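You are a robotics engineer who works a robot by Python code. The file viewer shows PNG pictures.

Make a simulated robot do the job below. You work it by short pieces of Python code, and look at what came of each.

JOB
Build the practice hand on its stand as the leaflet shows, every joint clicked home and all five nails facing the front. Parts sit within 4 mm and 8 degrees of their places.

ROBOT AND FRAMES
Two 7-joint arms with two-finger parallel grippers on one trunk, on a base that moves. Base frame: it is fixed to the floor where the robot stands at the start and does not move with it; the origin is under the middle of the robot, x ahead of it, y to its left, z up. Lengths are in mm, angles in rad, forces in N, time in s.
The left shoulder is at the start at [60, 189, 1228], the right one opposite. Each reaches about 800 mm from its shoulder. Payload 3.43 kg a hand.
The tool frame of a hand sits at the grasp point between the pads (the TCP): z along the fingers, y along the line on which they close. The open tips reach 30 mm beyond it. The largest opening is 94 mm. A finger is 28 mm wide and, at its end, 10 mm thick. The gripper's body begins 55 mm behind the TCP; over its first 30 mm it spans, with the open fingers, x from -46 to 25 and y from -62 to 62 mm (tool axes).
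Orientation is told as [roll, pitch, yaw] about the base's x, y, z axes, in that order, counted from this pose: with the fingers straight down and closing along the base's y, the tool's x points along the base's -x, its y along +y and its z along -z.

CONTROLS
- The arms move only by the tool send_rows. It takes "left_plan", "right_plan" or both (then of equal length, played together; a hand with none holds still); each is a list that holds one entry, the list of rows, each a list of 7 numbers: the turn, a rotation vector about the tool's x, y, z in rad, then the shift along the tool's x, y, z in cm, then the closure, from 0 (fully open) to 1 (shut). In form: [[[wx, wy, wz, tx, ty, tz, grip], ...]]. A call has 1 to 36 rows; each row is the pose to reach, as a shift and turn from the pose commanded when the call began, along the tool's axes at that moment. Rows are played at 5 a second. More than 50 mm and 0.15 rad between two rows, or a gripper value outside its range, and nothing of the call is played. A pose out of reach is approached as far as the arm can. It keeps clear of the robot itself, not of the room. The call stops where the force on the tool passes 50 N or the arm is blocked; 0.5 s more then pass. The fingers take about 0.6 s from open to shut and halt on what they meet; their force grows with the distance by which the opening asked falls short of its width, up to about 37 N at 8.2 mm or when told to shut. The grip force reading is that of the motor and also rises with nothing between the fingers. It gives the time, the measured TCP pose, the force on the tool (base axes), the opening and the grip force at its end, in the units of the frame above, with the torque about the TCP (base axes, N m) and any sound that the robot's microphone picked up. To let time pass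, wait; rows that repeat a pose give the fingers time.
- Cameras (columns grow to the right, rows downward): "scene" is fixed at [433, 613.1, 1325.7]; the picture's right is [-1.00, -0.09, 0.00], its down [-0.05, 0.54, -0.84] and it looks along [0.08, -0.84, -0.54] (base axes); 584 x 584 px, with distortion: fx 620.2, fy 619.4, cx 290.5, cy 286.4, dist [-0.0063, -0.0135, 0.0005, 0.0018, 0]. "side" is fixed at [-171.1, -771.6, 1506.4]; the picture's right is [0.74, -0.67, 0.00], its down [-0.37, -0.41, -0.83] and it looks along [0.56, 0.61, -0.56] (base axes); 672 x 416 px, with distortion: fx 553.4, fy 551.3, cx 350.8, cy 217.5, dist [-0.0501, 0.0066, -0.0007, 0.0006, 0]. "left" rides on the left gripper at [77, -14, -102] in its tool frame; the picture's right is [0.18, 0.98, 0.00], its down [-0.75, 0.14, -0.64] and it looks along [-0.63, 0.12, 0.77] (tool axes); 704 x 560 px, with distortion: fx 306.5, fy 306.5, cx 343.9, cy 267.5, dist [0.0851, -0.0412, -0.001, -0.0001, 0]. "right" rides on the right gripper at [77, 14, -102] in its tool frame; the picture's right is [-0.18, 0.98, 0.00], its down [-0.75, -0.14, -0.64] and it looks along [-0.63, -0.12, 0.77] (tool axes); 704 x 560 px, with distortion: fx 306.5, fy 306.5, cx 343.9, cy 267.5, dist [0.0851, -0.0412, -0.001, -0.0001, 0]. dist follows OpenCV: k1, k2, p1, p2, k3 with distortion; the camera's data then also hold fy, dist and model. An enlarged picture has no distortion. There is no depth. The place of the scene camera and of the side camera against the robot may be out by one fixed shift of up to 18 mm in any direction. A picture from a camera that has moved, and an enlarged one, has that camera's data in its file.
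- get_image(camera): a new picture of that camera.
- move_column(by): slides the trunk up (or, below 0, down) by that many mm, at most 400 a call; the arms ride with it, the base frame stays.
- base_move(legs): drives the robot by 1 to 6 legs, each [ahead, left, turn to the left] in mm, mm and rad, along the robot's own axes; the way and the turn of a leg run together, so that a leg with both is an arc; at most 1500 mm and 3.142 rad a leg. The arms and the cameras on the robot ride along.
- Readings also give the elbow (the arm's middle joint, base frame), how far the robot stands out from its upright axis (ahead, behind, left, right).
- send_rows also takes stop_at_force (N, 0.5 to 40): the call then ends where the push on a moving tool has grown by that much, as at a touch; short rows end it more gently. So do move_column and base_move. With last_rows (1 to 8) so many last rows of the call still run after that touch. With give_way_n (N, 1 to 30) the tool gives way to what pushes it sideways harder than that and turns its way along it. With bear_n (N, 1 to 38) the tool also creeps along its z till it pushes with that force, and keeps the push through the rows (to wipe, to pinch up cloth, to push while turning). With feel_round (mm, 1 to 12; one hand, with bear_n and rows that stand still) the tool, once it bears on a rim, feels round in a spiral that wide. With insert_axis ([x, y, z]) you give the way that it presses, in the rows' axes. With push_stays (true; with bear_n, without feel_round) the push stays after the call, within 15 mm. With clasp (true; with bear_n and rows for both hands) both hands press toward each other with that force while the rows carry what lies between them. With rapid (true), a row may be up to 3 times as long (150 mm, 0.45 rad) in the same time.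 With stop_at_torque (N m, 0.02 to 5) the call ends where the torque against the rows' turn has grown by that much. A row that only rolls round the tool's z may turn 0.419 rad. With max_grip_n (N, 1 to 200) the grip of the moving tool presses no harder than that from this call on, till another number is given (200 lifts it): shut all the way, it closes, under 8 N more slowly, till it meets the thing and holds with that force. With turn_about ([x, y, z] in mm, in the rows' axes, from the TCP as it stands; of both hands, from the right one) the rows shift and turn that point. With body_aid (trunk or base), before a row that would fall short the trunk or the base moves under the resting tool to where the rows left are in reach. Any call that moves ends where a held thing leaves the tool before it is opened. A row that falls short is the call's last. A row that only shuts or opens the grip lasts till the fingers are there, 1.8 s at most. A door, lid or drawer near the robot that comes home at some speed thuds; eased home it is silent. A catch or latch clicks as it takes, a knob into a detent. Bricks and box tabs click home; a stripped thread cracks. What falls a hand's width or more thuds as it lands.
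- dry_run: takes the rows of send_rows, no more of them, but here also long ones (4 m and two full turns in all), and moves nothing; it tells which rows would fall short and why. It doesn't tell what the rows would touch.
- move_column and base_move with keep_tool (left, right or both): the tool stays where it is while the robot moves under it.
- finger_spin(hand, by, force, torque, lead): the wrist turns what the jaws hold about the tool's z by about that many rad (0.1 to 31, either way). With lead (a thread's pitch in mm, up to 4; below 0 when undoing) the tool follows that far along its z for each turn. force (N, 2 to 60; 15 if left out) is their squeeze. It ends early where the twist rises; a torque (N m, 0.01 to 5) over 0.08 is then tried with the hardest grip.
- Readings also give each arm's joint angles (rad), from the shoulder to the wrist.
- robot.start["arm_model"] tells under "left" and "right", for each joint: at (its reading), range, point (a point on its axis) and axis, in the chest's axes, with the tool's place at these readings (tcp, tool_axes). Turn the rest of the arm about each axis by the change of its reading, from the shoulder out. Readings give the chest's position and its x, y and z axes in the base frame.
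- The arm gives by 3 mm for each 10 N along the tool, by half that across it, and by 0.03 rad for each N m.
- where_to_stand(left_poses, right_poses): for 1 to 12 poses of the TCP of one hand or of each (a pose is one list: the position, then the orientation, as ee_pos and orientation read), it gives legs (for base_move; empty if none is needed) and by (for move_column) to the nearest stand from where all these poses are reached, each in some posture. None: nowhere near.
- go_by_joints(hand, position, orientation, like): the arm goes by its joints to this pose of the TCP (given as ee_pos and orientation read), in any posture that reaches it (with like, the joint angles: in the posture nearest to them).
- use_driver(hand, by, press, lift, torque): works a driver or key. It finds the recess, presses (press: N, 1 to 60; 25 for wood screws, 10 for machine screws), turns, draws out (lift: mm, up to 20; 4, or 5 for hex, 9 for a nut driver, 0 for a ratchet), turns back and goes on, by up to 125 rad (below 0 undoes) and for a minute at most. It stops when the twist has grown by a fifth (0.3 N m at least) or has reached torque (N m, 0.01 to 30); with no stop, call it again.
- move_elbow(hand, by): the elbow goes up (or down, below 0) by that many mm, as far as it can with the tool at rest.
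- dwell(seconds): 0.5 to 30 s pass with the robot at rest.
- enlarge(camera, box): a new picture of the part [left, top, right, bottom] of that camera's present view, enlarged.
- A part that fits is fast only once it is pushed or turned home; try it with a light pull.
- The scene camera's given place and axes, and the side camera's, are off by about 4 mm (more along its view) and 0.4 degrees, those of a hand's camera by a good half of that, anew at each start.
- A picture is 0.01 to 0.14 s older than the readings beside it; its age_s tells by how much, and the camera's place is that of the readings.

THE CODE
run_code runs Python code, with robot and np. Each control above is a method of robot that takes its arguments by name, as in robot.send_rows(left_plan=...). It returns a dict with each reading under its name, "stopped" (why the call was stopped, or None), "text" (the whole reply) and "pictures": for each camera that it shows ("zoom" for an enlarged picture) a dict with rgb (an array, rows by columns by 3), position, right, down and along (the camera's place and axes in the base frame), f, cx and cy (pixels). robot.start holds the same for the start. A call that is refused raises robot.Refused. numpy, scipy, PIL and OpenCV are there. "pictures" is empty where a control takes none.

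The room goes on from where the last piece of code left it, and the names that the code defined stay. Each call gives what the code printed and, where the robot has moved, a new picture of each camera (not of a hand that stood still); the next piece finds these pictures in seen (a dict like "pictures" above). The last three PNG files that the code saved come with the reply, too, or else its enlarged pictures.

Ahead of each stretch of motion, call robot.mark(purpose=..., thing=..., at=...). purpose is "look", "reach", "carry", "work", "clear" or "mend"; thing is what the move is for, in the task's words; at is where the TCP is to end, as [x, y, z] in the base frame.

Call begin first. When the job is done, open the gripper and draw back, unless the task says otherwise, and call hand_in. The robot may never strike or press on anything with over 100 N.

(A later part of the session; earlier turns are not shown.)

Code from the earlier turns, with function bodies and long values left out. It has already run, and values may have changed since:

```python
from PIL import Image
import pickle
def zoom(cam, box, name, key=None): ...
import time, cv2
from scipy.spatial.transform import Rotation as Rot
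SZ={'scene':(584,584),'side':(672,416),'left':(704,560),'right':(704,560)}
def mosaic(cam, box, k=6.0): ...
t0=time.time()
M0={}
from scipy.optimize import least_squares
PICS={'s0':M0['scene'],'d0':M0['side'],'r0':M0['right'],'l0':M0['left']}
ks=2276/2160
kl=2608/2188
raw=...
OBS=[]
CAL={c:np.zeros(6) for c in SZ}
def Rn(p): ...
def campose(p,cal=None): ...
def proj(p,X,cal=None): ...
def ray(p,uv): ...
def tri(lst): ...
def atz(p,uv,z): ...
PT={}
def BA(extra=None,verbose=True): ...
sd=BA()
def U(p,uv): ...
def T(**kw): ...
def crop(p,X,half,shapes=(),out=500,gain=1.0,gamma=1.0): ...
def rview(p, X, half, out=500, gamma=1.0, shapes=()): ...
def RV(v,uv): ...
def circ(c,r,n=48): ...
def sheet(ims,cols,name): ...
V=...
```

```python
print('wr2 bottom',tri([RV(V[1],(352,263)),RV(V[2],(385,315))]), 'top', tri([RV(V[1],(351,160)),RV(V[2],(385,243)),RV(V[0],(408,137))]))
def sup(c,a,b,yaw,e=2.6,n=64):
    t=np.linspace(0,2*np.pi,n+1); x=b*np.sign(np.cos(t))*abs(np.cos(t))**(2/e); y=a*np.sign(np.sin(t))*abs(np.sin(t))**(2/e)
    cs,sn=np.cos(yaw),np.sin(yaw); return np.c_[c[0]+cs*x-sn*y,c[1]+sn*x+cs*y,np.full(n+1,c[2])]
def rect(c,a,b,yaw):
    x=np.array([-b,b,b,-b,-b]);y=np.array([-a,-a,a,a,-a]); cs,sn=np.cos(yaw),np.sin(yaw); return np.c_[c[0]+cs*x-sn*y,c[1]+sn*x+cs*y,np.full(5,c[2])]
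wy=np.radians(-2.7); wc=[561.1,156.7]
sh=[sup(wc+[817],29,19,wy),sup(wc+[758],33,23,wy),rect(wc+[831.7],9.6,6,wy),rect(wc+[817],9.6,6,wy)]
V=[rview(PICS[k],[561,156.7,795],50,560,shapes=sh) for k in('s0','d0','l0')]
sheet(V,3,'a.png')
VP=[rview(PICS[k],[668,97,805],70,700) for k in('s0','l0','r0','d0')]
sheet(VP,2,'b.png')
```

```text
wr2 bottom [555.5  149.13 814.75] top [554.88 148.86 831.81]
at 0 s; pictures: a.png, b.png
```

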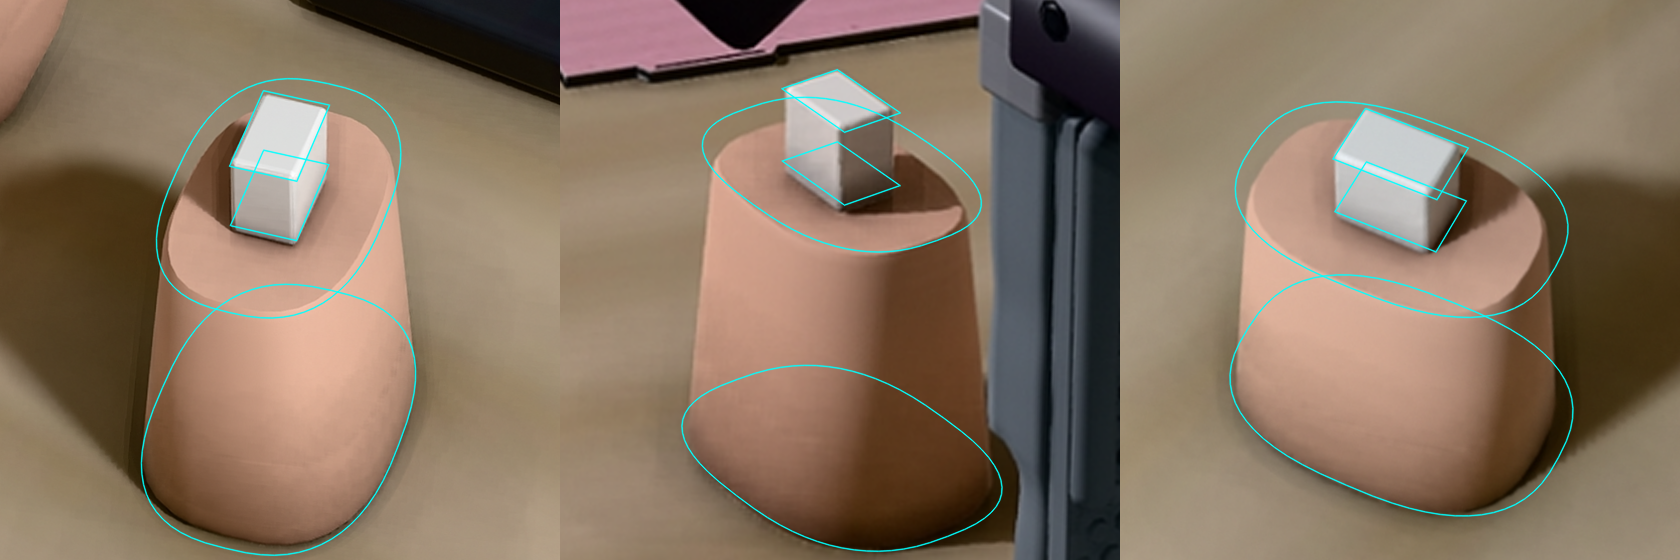

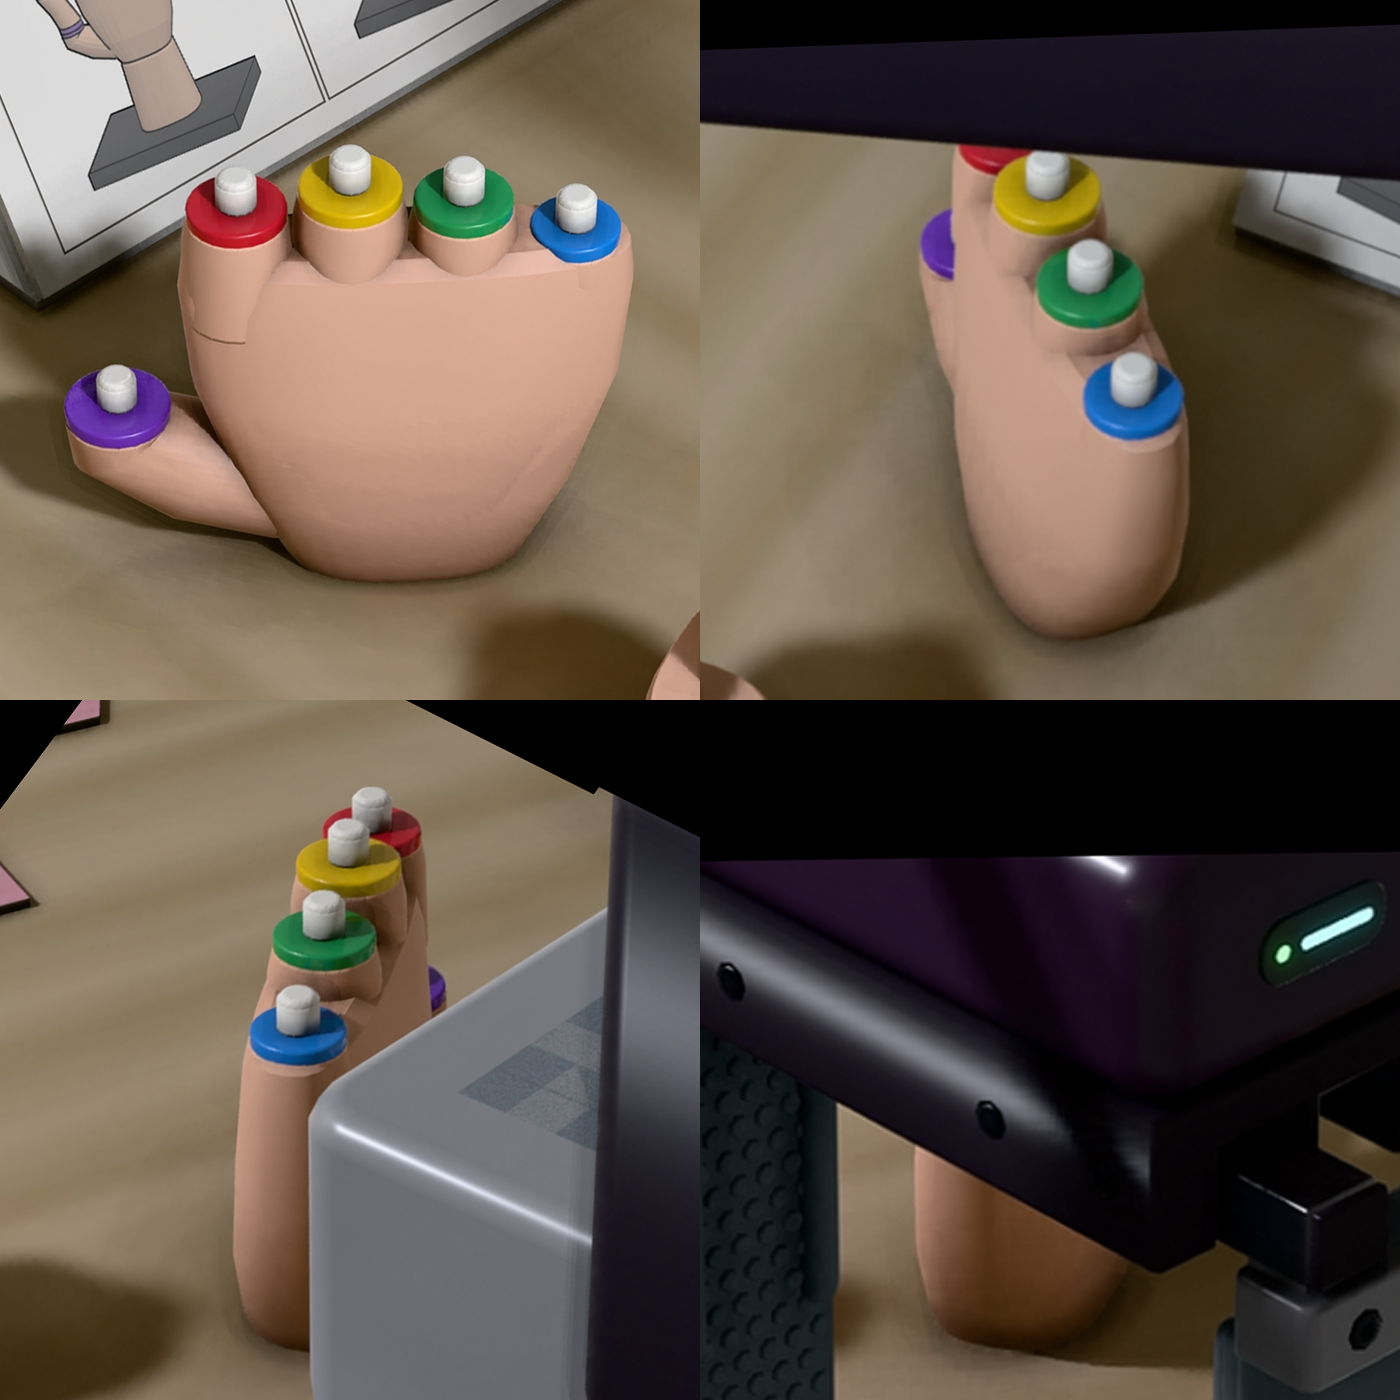

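```python
V=[rview(PICS[k],[561,156.7,795],50,700) for k in('s0','d0','l0')]
def fitsup(P,x0):
    def f(x):
        cs,sn=np.cos(x[2]),np.sin(x[2]); d=P[:,:2]-x[:2]; u=cs*d[:,0]+sn*d[:,1]; v=-sn*d[:,0]+cs*d[:,1]
        r=(abs(u/x[4])**x[5]+abs(v/x[3])**x[5])**(1/x[5]); return (1-1/r)*np.hypot(u,v)
    s=least_squares(f,x0); return s.x,np.sqrt((s.fun**2).mean())
top=[(0,[(211,300),(222,350),(260,378),(340,389),(400,365),(450,310),(480,250),(491,210),(470,165),(430,143),(285,155),(240,215)]),
     (1,[(192,205),(230,260),(300,300),(390,319),(460,305),(500,265),(470,215),(240,162)]),
     (2,[(163,250),(200,305),(300,360),(400,391),(470,378),(510,325),(526,275),(500,235),(450,200),(260,150),(200,178)])]
for z in (814,815,816):
    P=np.array([atz(*RV(V[i],uv),z) for i,l in top for uv in l]); x,e=fitsup(P,[561,157,0,26,16,2.5]); print(z,x,np.degrees(x[2]),e)
bot=[(0,[(180,595),(205,645),(270,673),(345,681),(420,660),(480,590),(512,515)]),(1,[(170,570),(230,630),(310,672),(390,683),(470,668),(530,625)]),(2,[(150,505),(200,560),(300,610),(400,638),(460,632),(520,580)])]
for z in (756,757,758,759):
    P=np.array([atz(*RV(V[i],uv),z) for i,l in bot for uv in l]); x,e=fitsup(P,[561,157,0,30,20,2.5]); print(z,x,np.degrees(x[2]),e)
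kk=np.array([PT[k] for k in('kb','kg','ky','kr')]); pc=kk[:,:2].mean(0); dv=kk[3,:2]-kk[0,:2]; pyaw=np.arctan2(dv[1],dv[0])-np.pi/2; print(pc,np.degrees(pyaw))
bot=[(0,[(290,557),(330,577),(400,581),(470,574),(515,555)]),(1,[(320,620),(370,638),(430,625),(465,595)]),(3,[(235,625),(270,645),(320,651),(380,648),(410,620)]),(2,[(250,630),(290,648)])]
for z in (757,758,759):
    P=np.array([atz(*RV(VP[i],uv),z) for i,l in bot for uv in l]); cs,sn=np.cos(pyaw),np.sin(pyaw); d=P[:,:2]-pc
    print(z,np.c_[cs*d[:,0]+sn*d[:,1],-sn*d[:,0]+cs*d[:,1]].round(1).tolist())
sh=[sup([*pc,758],26.5,16.5,pyaw),sup([*pc,835],44,12,pyaw)]
sheet([rview(PICS[k],[660,93,800],60,700,shapes=sh) for k in('s0','l0','r0','d0')],2,'b.png')
```

```text
814 [561.29 157.21  -0.09  25.37  17.27   2.57] -5.017936205835413 0.6223045361326888
815 [560.79 157.1   -0.1   25.44  17.27   2.59] -5.562739539759073 0.65673771743207
816 [560.29 156.98  -0.11  25.57  17.25   2.62] -6.190402458950374 1.1270154624648825
756 [561.67 157.33  -0.05  29.49  22.5    2.56] -3.149517345219307 0.6239617783778049
757 [561.36 157.23  -0.07  30.29  22.68   2.54] -4.081798974315575 0.4131306613046893
758 [561.03 157.14  -0.09  31.1   22.83   2.53] -4.994835415587036 0.43785248296615453
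759 [560.68 157.05  -0.1   31.91  22.98   2.53] -5.8693555674957185 0.6626470798421412
[657.96  92.39] -62.7988359333816
757 [[-9.1, 24.0], [-15.4, 16.1], [-17.4, 1.9], [-16.3, -12.6], [-11.4, -22.4], [-15.9, -15.6], [-7.9, -23.5], [4.8, -24.6], [14.5, -19.8], [-12.4, -21.9], [-3.3, -26.7], [6.9, -25.6], [17.8, -20.6], [20.0, -8.6], [-13.0, -21.4], [-3.8, -25.6]]
758 [[-10.1, 24.1], [-16.4, 16.2], [-18.4, 2.0], [-17.3, -12.5], [-12.4, -22.2], [-16.1, -16.3], [-8.2, -24.2], [4.5, -25.3], [14.2, -20.6], [-11.9, -23.4], [-2.7, -28.2], [7.4, -27.1], [18.3, -22.1], [20.5, -10.2], [-12.6, -22.7], [-3.5, -26.9]]
759 [[-11.1, 24.1], [-17.4, 16.2], [-19.4, 2.0], [-18.3, -12.4], [-13.4, -22.1], [-16.4, -17.1], [-8.4, -24.9], [4.2, -26.0], [13.8, -21.3], [-11.3, -24.9], [-2.2, -29.7], [7.9, -28.6], [18.8, -23.6], [21.1, -11.7], [-12.3, -24.1], [-3.2, -28.2]]
at 0 s; pictures: b.png
```

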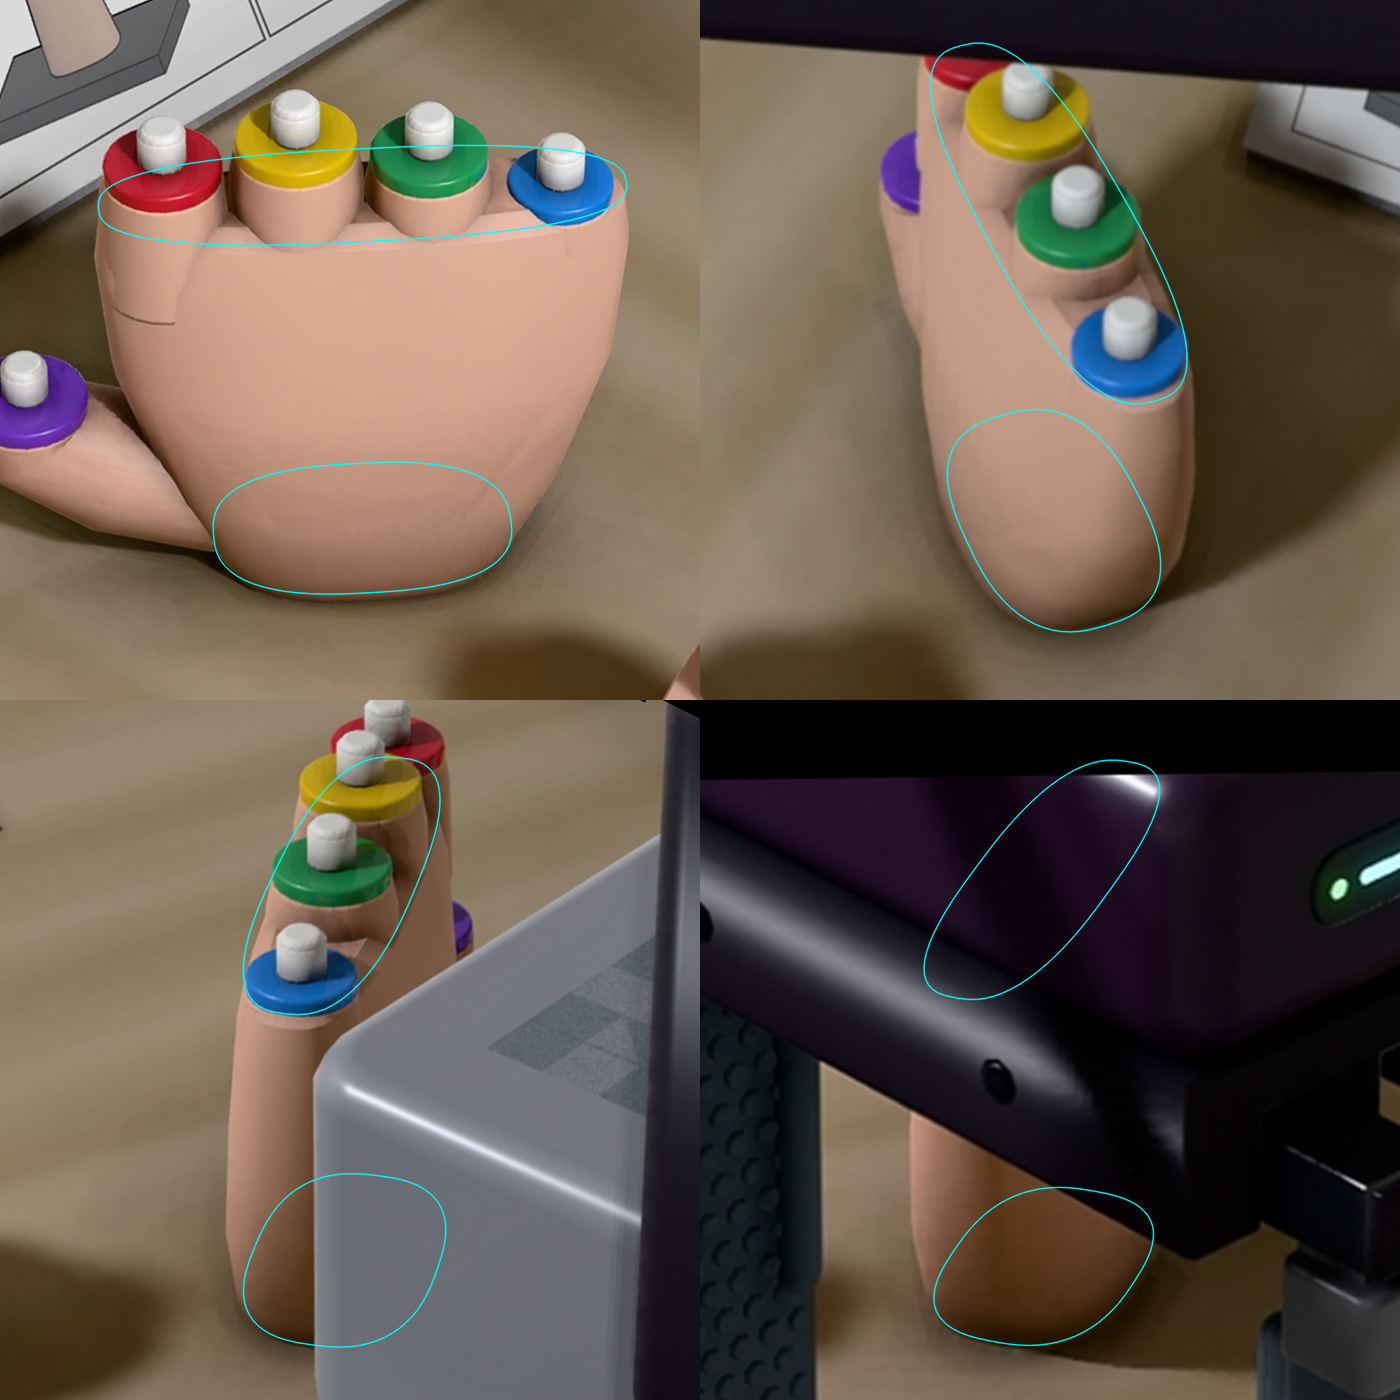

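```python
ZB=766.3
seg={'Py':(10.3,42),'Pg':(9.8,39),'Pr':(9.8,37),'Pb':(8.7,30),'Pp':(11,35),'My':(9.5,27),'Mg':(9,25.5),'Mr':(9.2,23.5),'Mb':(8,19.5)}
def segsheet(names,fn):
    ims=[]
    for n in names:
        r,h=seg[n]; c=PT[n][:2].copy(); b=c if n!='Pp' else np.array([461.3,-218.5])
        sh=[circ([*b,ZB],r),circ([*c,ZB+h],r*0.9),[[*c,PT[n][2]]]]
        ims+=[rview(PICS[k],[*((c+b)/2),ZB+h/2+3],28,400,gamma=0.7,shapes=sh) for k in('s0','d0','l0','r0')]
    sheet(ims,4,fn)
segsheet(['Py','Pg','Pr','Pb','Pp'],'a.png'); segsheet(['My','Mg','Mr','Mb'],'b.png')
```

```text
at 0 s; pictures: a.png, b.png
```

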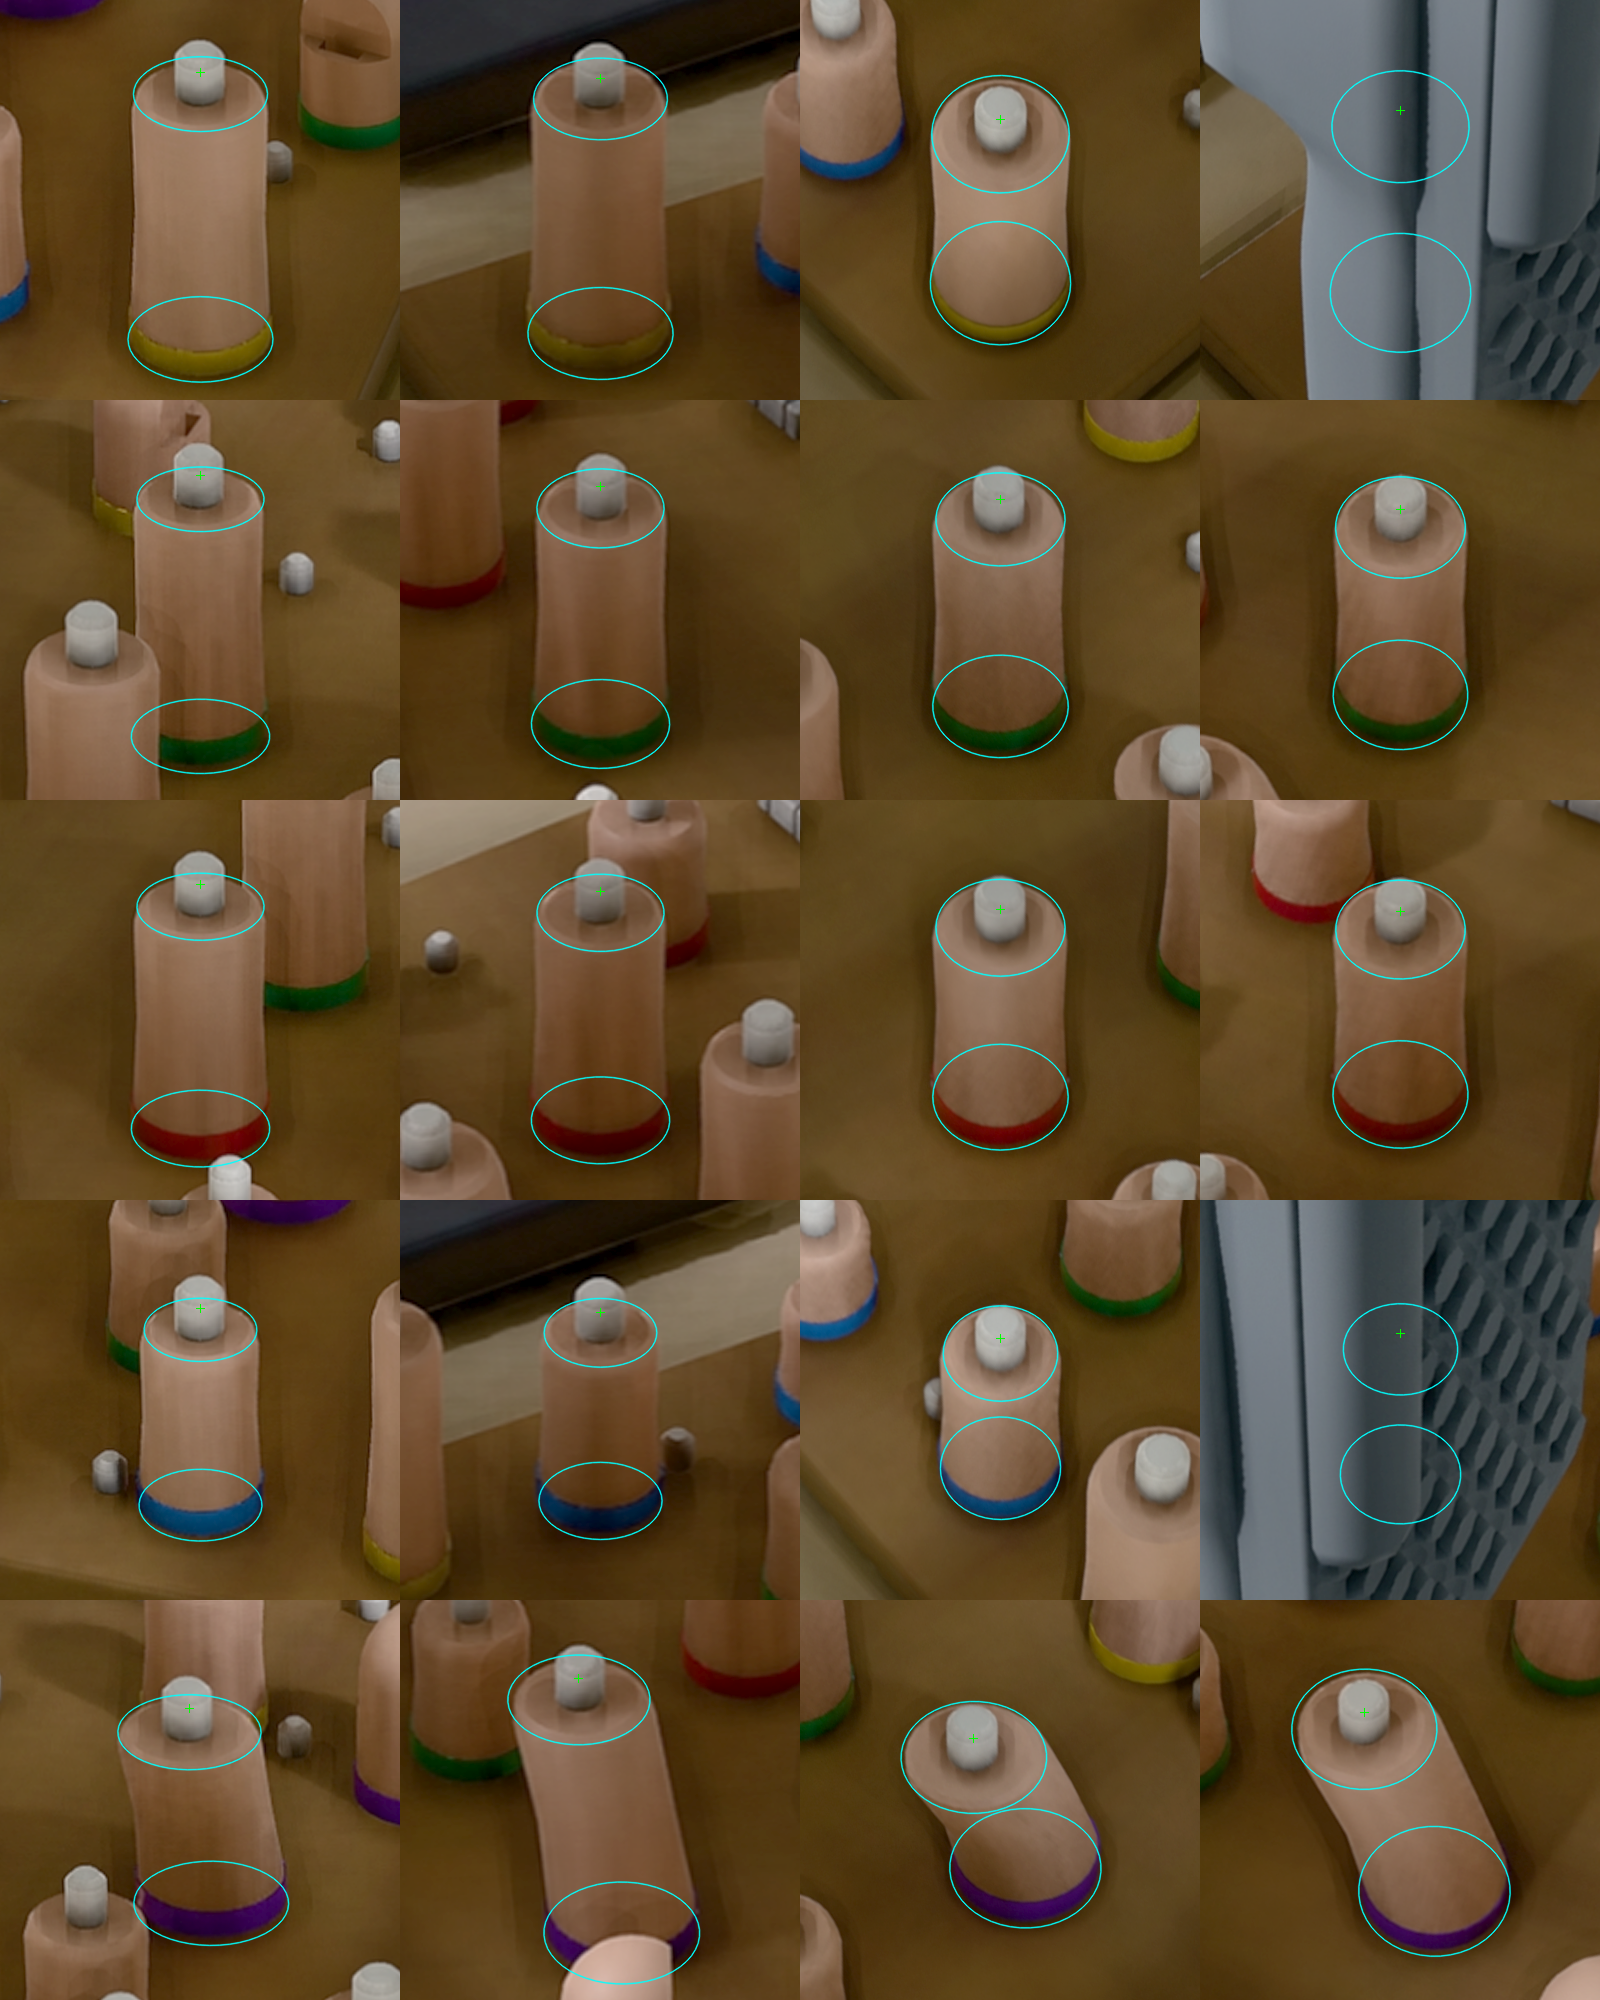

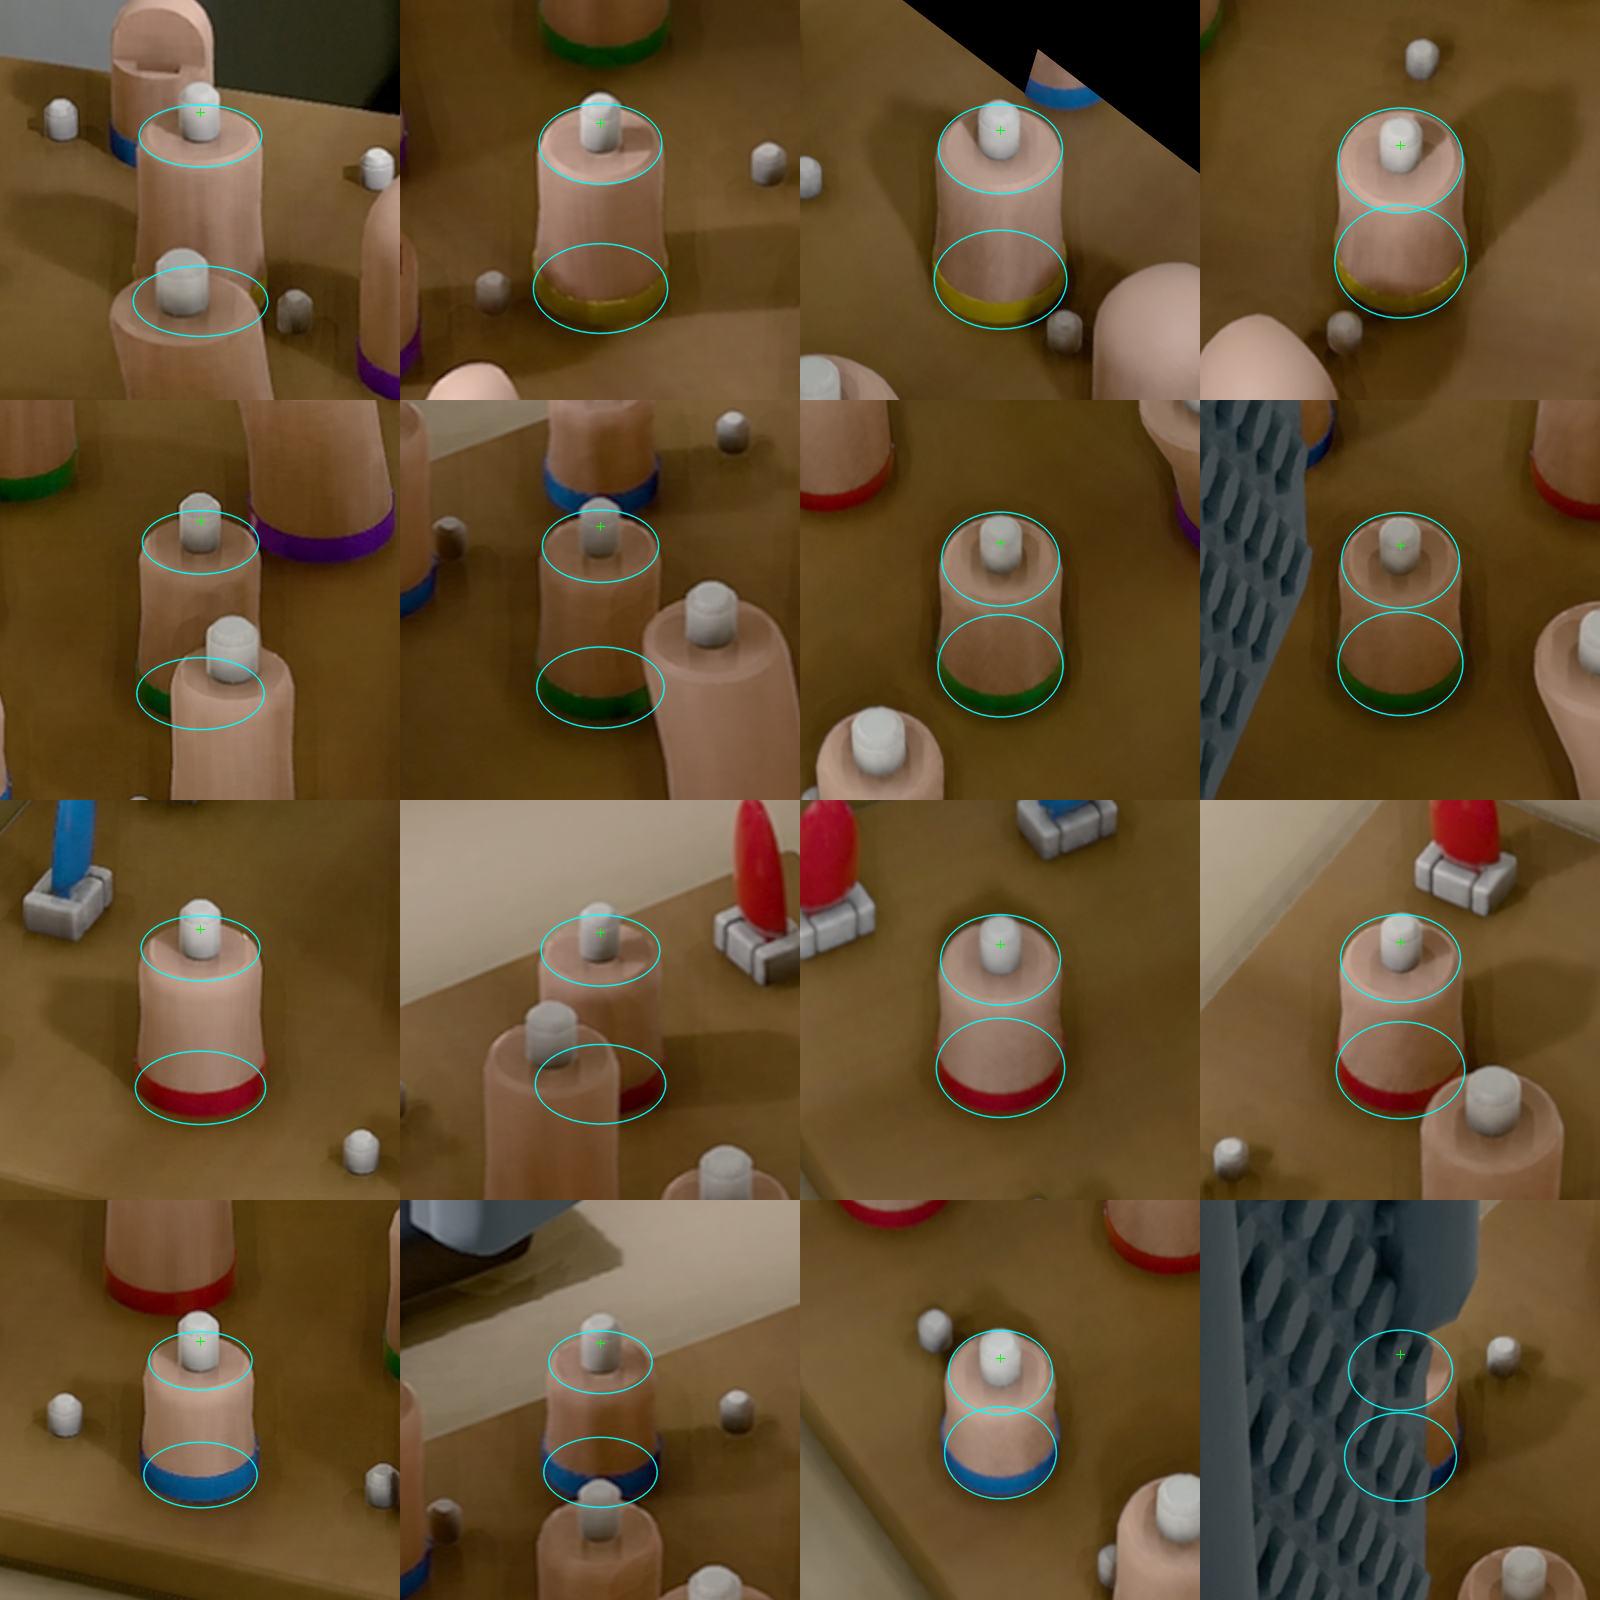

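```python
tip0={'Tr':atz(*U('d0',(703,912)),ZB),'Tp':atz(*U('d0',(651,826)),ZB),'Tg':atz(*U('d0',(471,750)),ZB),'Tb':atz(*U('d0',(873,867)),ZB),'Ty':atz(*U('d0',(935,774)),ZB)}
tr={'Tr':8.4,'Tp':10.2,'Tg':8.4,'Tb':7.5,'Ty':8.8}
print(tip0)
l0b=mosaic('left',[0,20,117,190]); PICS['l0b']=l0b
TV={}
def tipsheet(names,fn):
    ims=[]
    for n in names:
        c=tip0[n]
        TV[n]=[rview(PICS[k],[c[0],c[1],ZB+12],20,480,gamma=0.65,shapes=[circ(c,tr[n])]) for k in('s0','d0','l0b' if n in('Tr','Tb','Ty') else 'l0','r0')]; ims+=TV[n]
    sheet(ims,4,fn)
tipsheet(['Tr','Ty','Tg'],'a.png'); tipsheet(['Tb','Tp'],'b.png')
```

```text
{'Tr': array([ 416.6, -284.3,  766.3]), 'Tp': array([ 433.08, -245.79,  766.3 ]), 'Tg': array([ 415.38, -179.66,  766.3 ]), 'Tb': array([ 471.8 , -306.73,  766.3 ]), 'Ty': array([ 520.91, -291.28,  766.3 ])}
at 0 s; pictures: a.png, b.png
```

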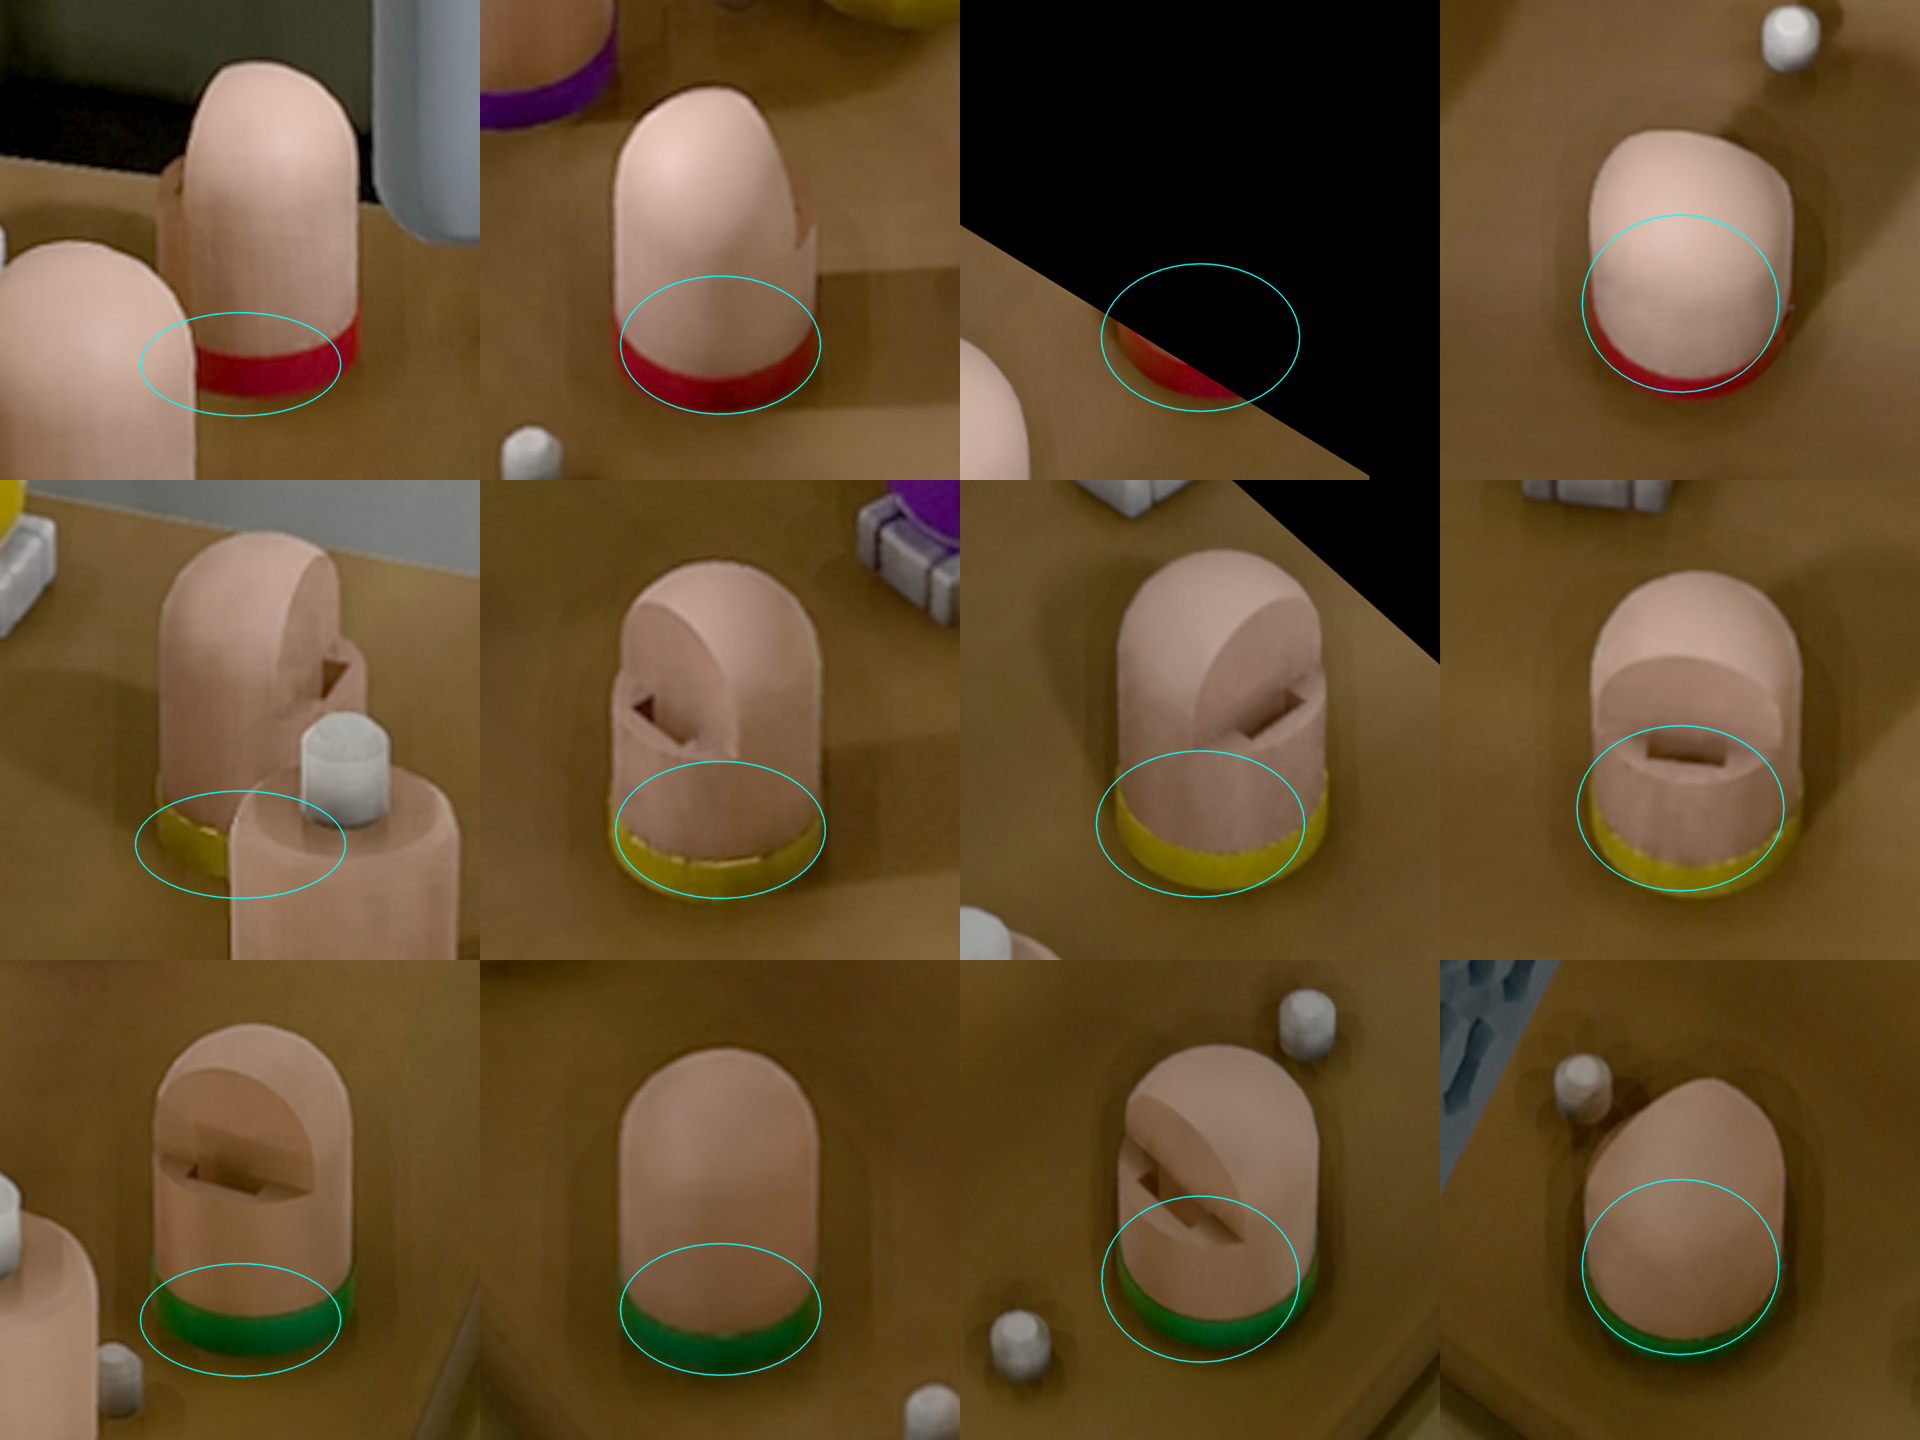

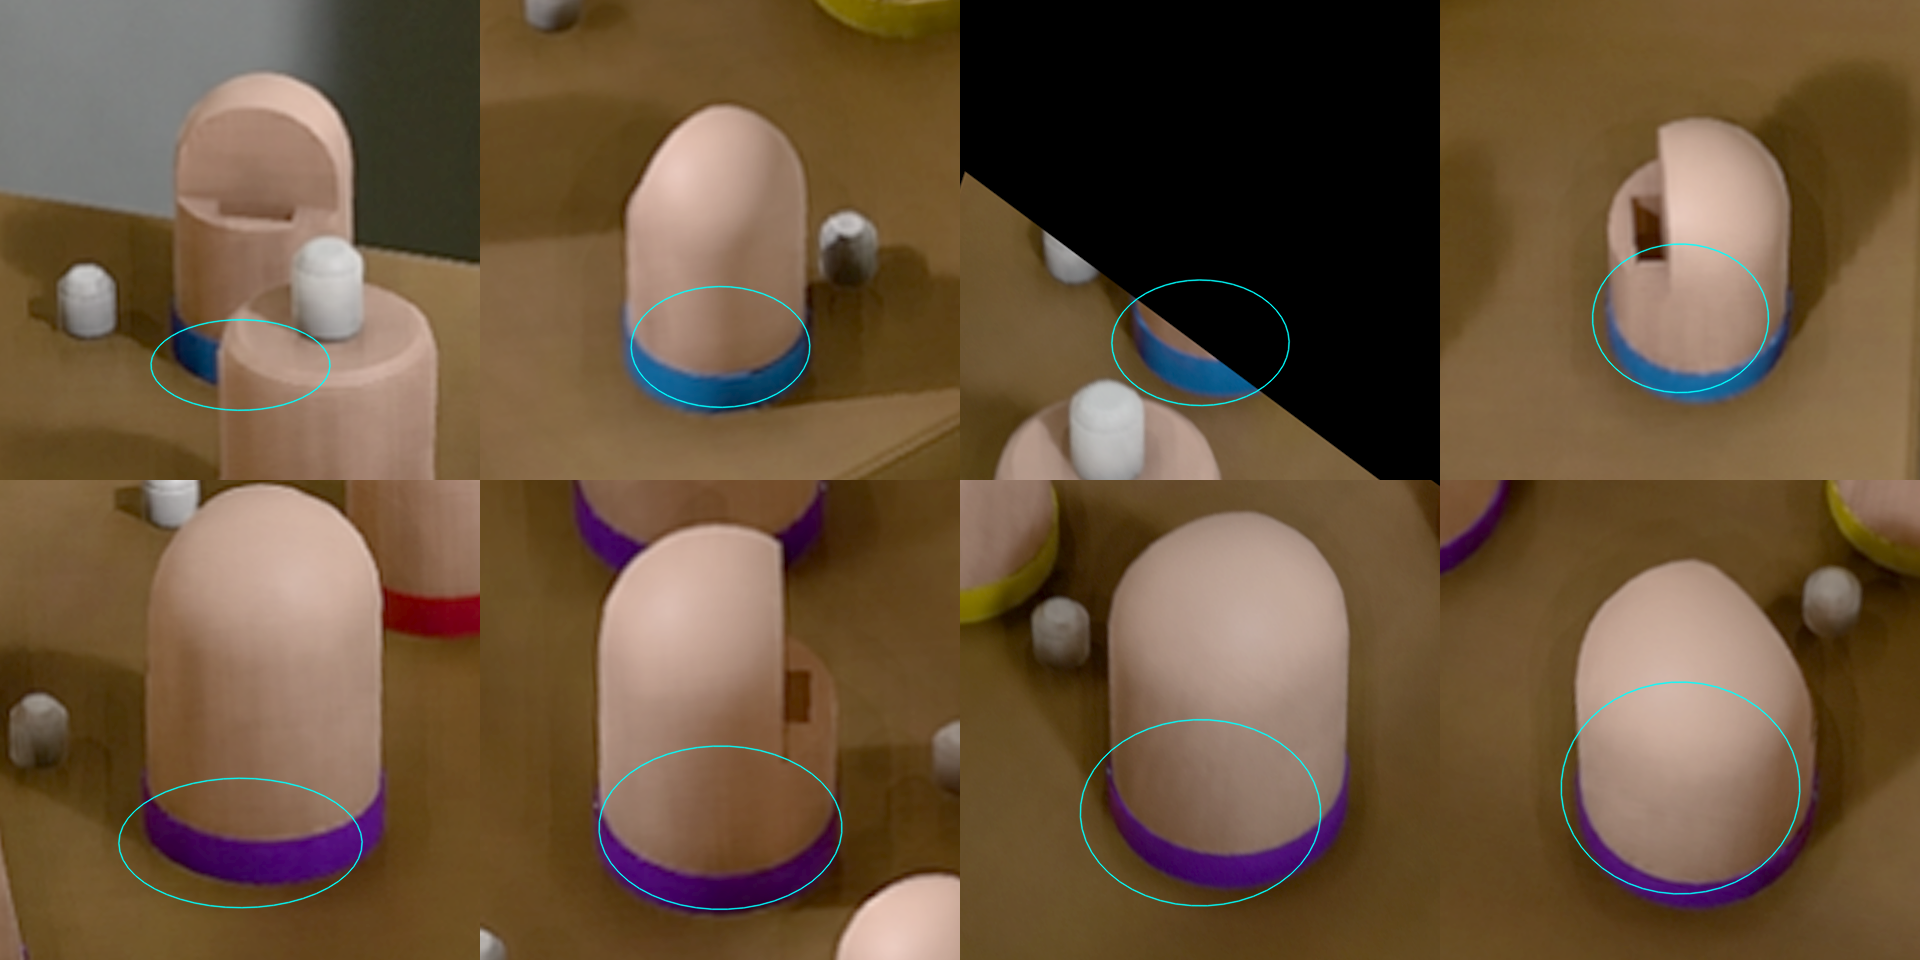

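```python
def axis_from(cols):
    A=[];b=[]
    for v,u in cols:
        p,uv=RV(v,(u,v['im'].shape[0]/2)); C,d=ray(p,uv); n=np.array([-d[1],d[0]]); n/=np.linalg.norm(n); A.append(n); b.append(n@C[:2])
    A=np.array(A);b=np.array(b); x=np.linalg.lstsq(A,b,rcond=None)[0]; return x,(A@x-b)
mid={'Tr':{0:258.5,1:236,3:251.5},'Ty':{0:263.5,1:236,2:262.5,3:257},'Tg':{0:253.5,1:239.5,2:259,3:245},'Tb':{0:263.5,1:236,3:259},'Tp':{0:265,1:238.5,2:269.5,3:256.5}}
TC={}
for n,m in mid.items():
    TC[n],e=axis_from([(TV[n][i],u) for i,u in m.items()]); print(n,TC[n],e)
v=TV['Ty']
for z in (777,778,779,780):
    print(z,'r0',[ (atz(*RV(v[3],(a-1440,b-480)),z)[:2]-TC['Ty']).round(1).tolist() for a,b in[(1647,757),(1725,767),(1727,745),(1649,735),(1597,724),(1780,750)]])
    print(z,'l0',[ (atz(*RV(v[2],(a-960,b-480)),z)[:2]-TC['Ty']).round(1).tolist() for a,b in[(1252,741),(1305,701),(1291,690),(1240,731)]])
    print(z,'d0',[ (atz(*RV(v[1],(a-480,b-480)),z)[:2]-TC['Ty']).round(1).tolist() for a,b in[(633,708),(682,745),(698,735),(653,694)]])
v=TV['Tg']; print('Tg ledge end',tri([RV(v[0],(314,1192-960)),RV(v[2],(1245-960,1243-960))]), 'slot',tri([RV(v[0],(260,1196-960)),RV(v[2],(1191-960,1227-960))]),tri([RV(v[0],(187,1176-960)),RV(v[2],(1137-960,1182-960))]))
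```

```text
Tr [ 415.08 -285.07] [ 0.05  0.06 -0.04]
Ty [ 519.11 -292.29] [ 0.08 -0.12 -0.19  0.19]
Tg [ 414.17 -180.73] [-0.05  0.08  0.08 -0.09]
Tb [ 469.82 -307.85] [-0.05 -0.07  0.06]
Tp [ 431.02 -247.33] [ 0.04  0.09  0.01 -0.07]
777 r0 [[-0.7, 4.1], [-2.6, -2.2], [-0.3, -2.7], [1.6, 3.6], [3.2, 7.8], [-1.4, -7.0]]
777 l0 [[-2.6, -0.1], [-4.1, -6.5], [-2.4, -7.1], [-1.1, -0.6]]
777 d0 [[0.1, 8.7], [-1.4, 2.6], [0.4, 2.3], [2.6, 8.4]]
778 r0 [[-1.5, 4.2], [-3.3, -2.1], [-1.1, -2.6], [0.8, 3.7], [2.5, 7.9], [-2.1, -6.9]]
778 l0 [[-3.0, 0.8], [-4.6, -5.5], [-2.9, -6.2], [-1.6, 0.3]]
778 d0 [[-0.8, 8.0], [-2.4, 1.9], [-0.5, 1.6], [1.6, 7.7]]
779 r0 [[-2.3, 4.3], [-4.1, -2.0], [-1.8, -2.5], [0.0, 3.8], [1.7, 8.0], [-2.9, -6.8]]
779 l0 [[-3.5, 1.8], [-5.1, -4.6], [-3.4, -5.2], [-2.1, 1.2]]
779 d0 [[-1.8, 7.4], [-3.3, 1.3], [-1.5, 0.9], [0.6, 7.0]]
780 r0 [[-3.0, 4.3], [-4.8, -1.9], [-2.6, -2.4], [-0.8, 3.9], [0.9, 8.1], [-3.6, -6.6]]
780 l0 [[-4.0, 2.7], [-5.6, -3.7], [-3.9, -4.3], [-2.6, 2.1]]
780 d0 [[-2.7, 6.7], [-4.3, 0.6], [-2.5, 0.2], [-0.3, 6.3]]
Tg ledge end [ 409.46 -174.36  782.5 ] slot [ 414.06 -174.34  782.3 ] [ 419.87 -176.79  782.69]
at 0 s; pictures: none, as the robot has not moved
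```

```python
def tipmodel(c,z0,R,H,hl,d,face,sw=6.6,st=2.4):
    f=np.array([np.cos(face),np.sin(face),0]); s=np.array([-f[1],f[0],0]); o=np.array([c[0],c[1],z0]); up=np.array([0,0,1.])
    w=np.sqrt(R*R-d*d); a=np.arccos(d/R); t=np.linspace(-a,a,20)
    ledge=[o+hl*up+R*(np.cos(q)*f+np.sin(q)*s) for q in t]; ledge.append(ledge[0])
    t=np.linspace(0,np.pi,24); arch=[o+hl*up+d*f+w*s]+[o+d*f+(H-R)*up+w*(np.cos(q)*s+np.sin(q)*up) for q in t]+[o+hl*up+d*f-w*s]
    slot=[o+hl*up+(d+u)*f+v*s for u,v in[(0,-sw/2),(st,-sw/2),(st,sw/2),(0,sw/2),(0,-sw/2)]]
    return [circ(o,R+0.1),ledge,arch,slot]
tipP={'Tr':(8.4,27,15.5,3.8,-15),'Ty':(8.75,27.5,15.7,4.1,164.5),'Tg':(8.35,27,16,3.8,67),'Tb':(7.5,24.5,14.5,3.1,84),'Tp':(9.9,32,19,5.2,-44)}
def tipsheet2(names,fn,pics=('s0','d0','l0','r0')):
    ims=[]
    for n in names:
        c=TC[n]; R,H,hl,d,fa=tipP[n]
        ims+=[rview(PICS[k],[c[0],c[1],ZB+13],20,400,gamma=0.65,shapes=tipmodel(c,ZB,R,H,hl,d,np.radians(fa))) for k in pics]
    sheet(ims,len(pics),fn)
tipsheet2(['Tr','Ty','Tg','Tb','Tp'],'a.png')
NL={'Nr':(588.7,-169.68),'Nb':(577.69,-209.19),'Ng':(566.43,-248.67),'Np':(554.74,-287.95),'Ny':(544.1,-327.13)}
NV={n:[rview(PICS[k],[*NL[n],782],20,480,gamma=0.65) for k in('s0','d0','l0','r0')] for n in NL}
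sheet(NV['Nr']+NV['Np']+NV['Nb'],4,'b.png')
```

```text
at 0 s; pictures: a.png, b.png
```

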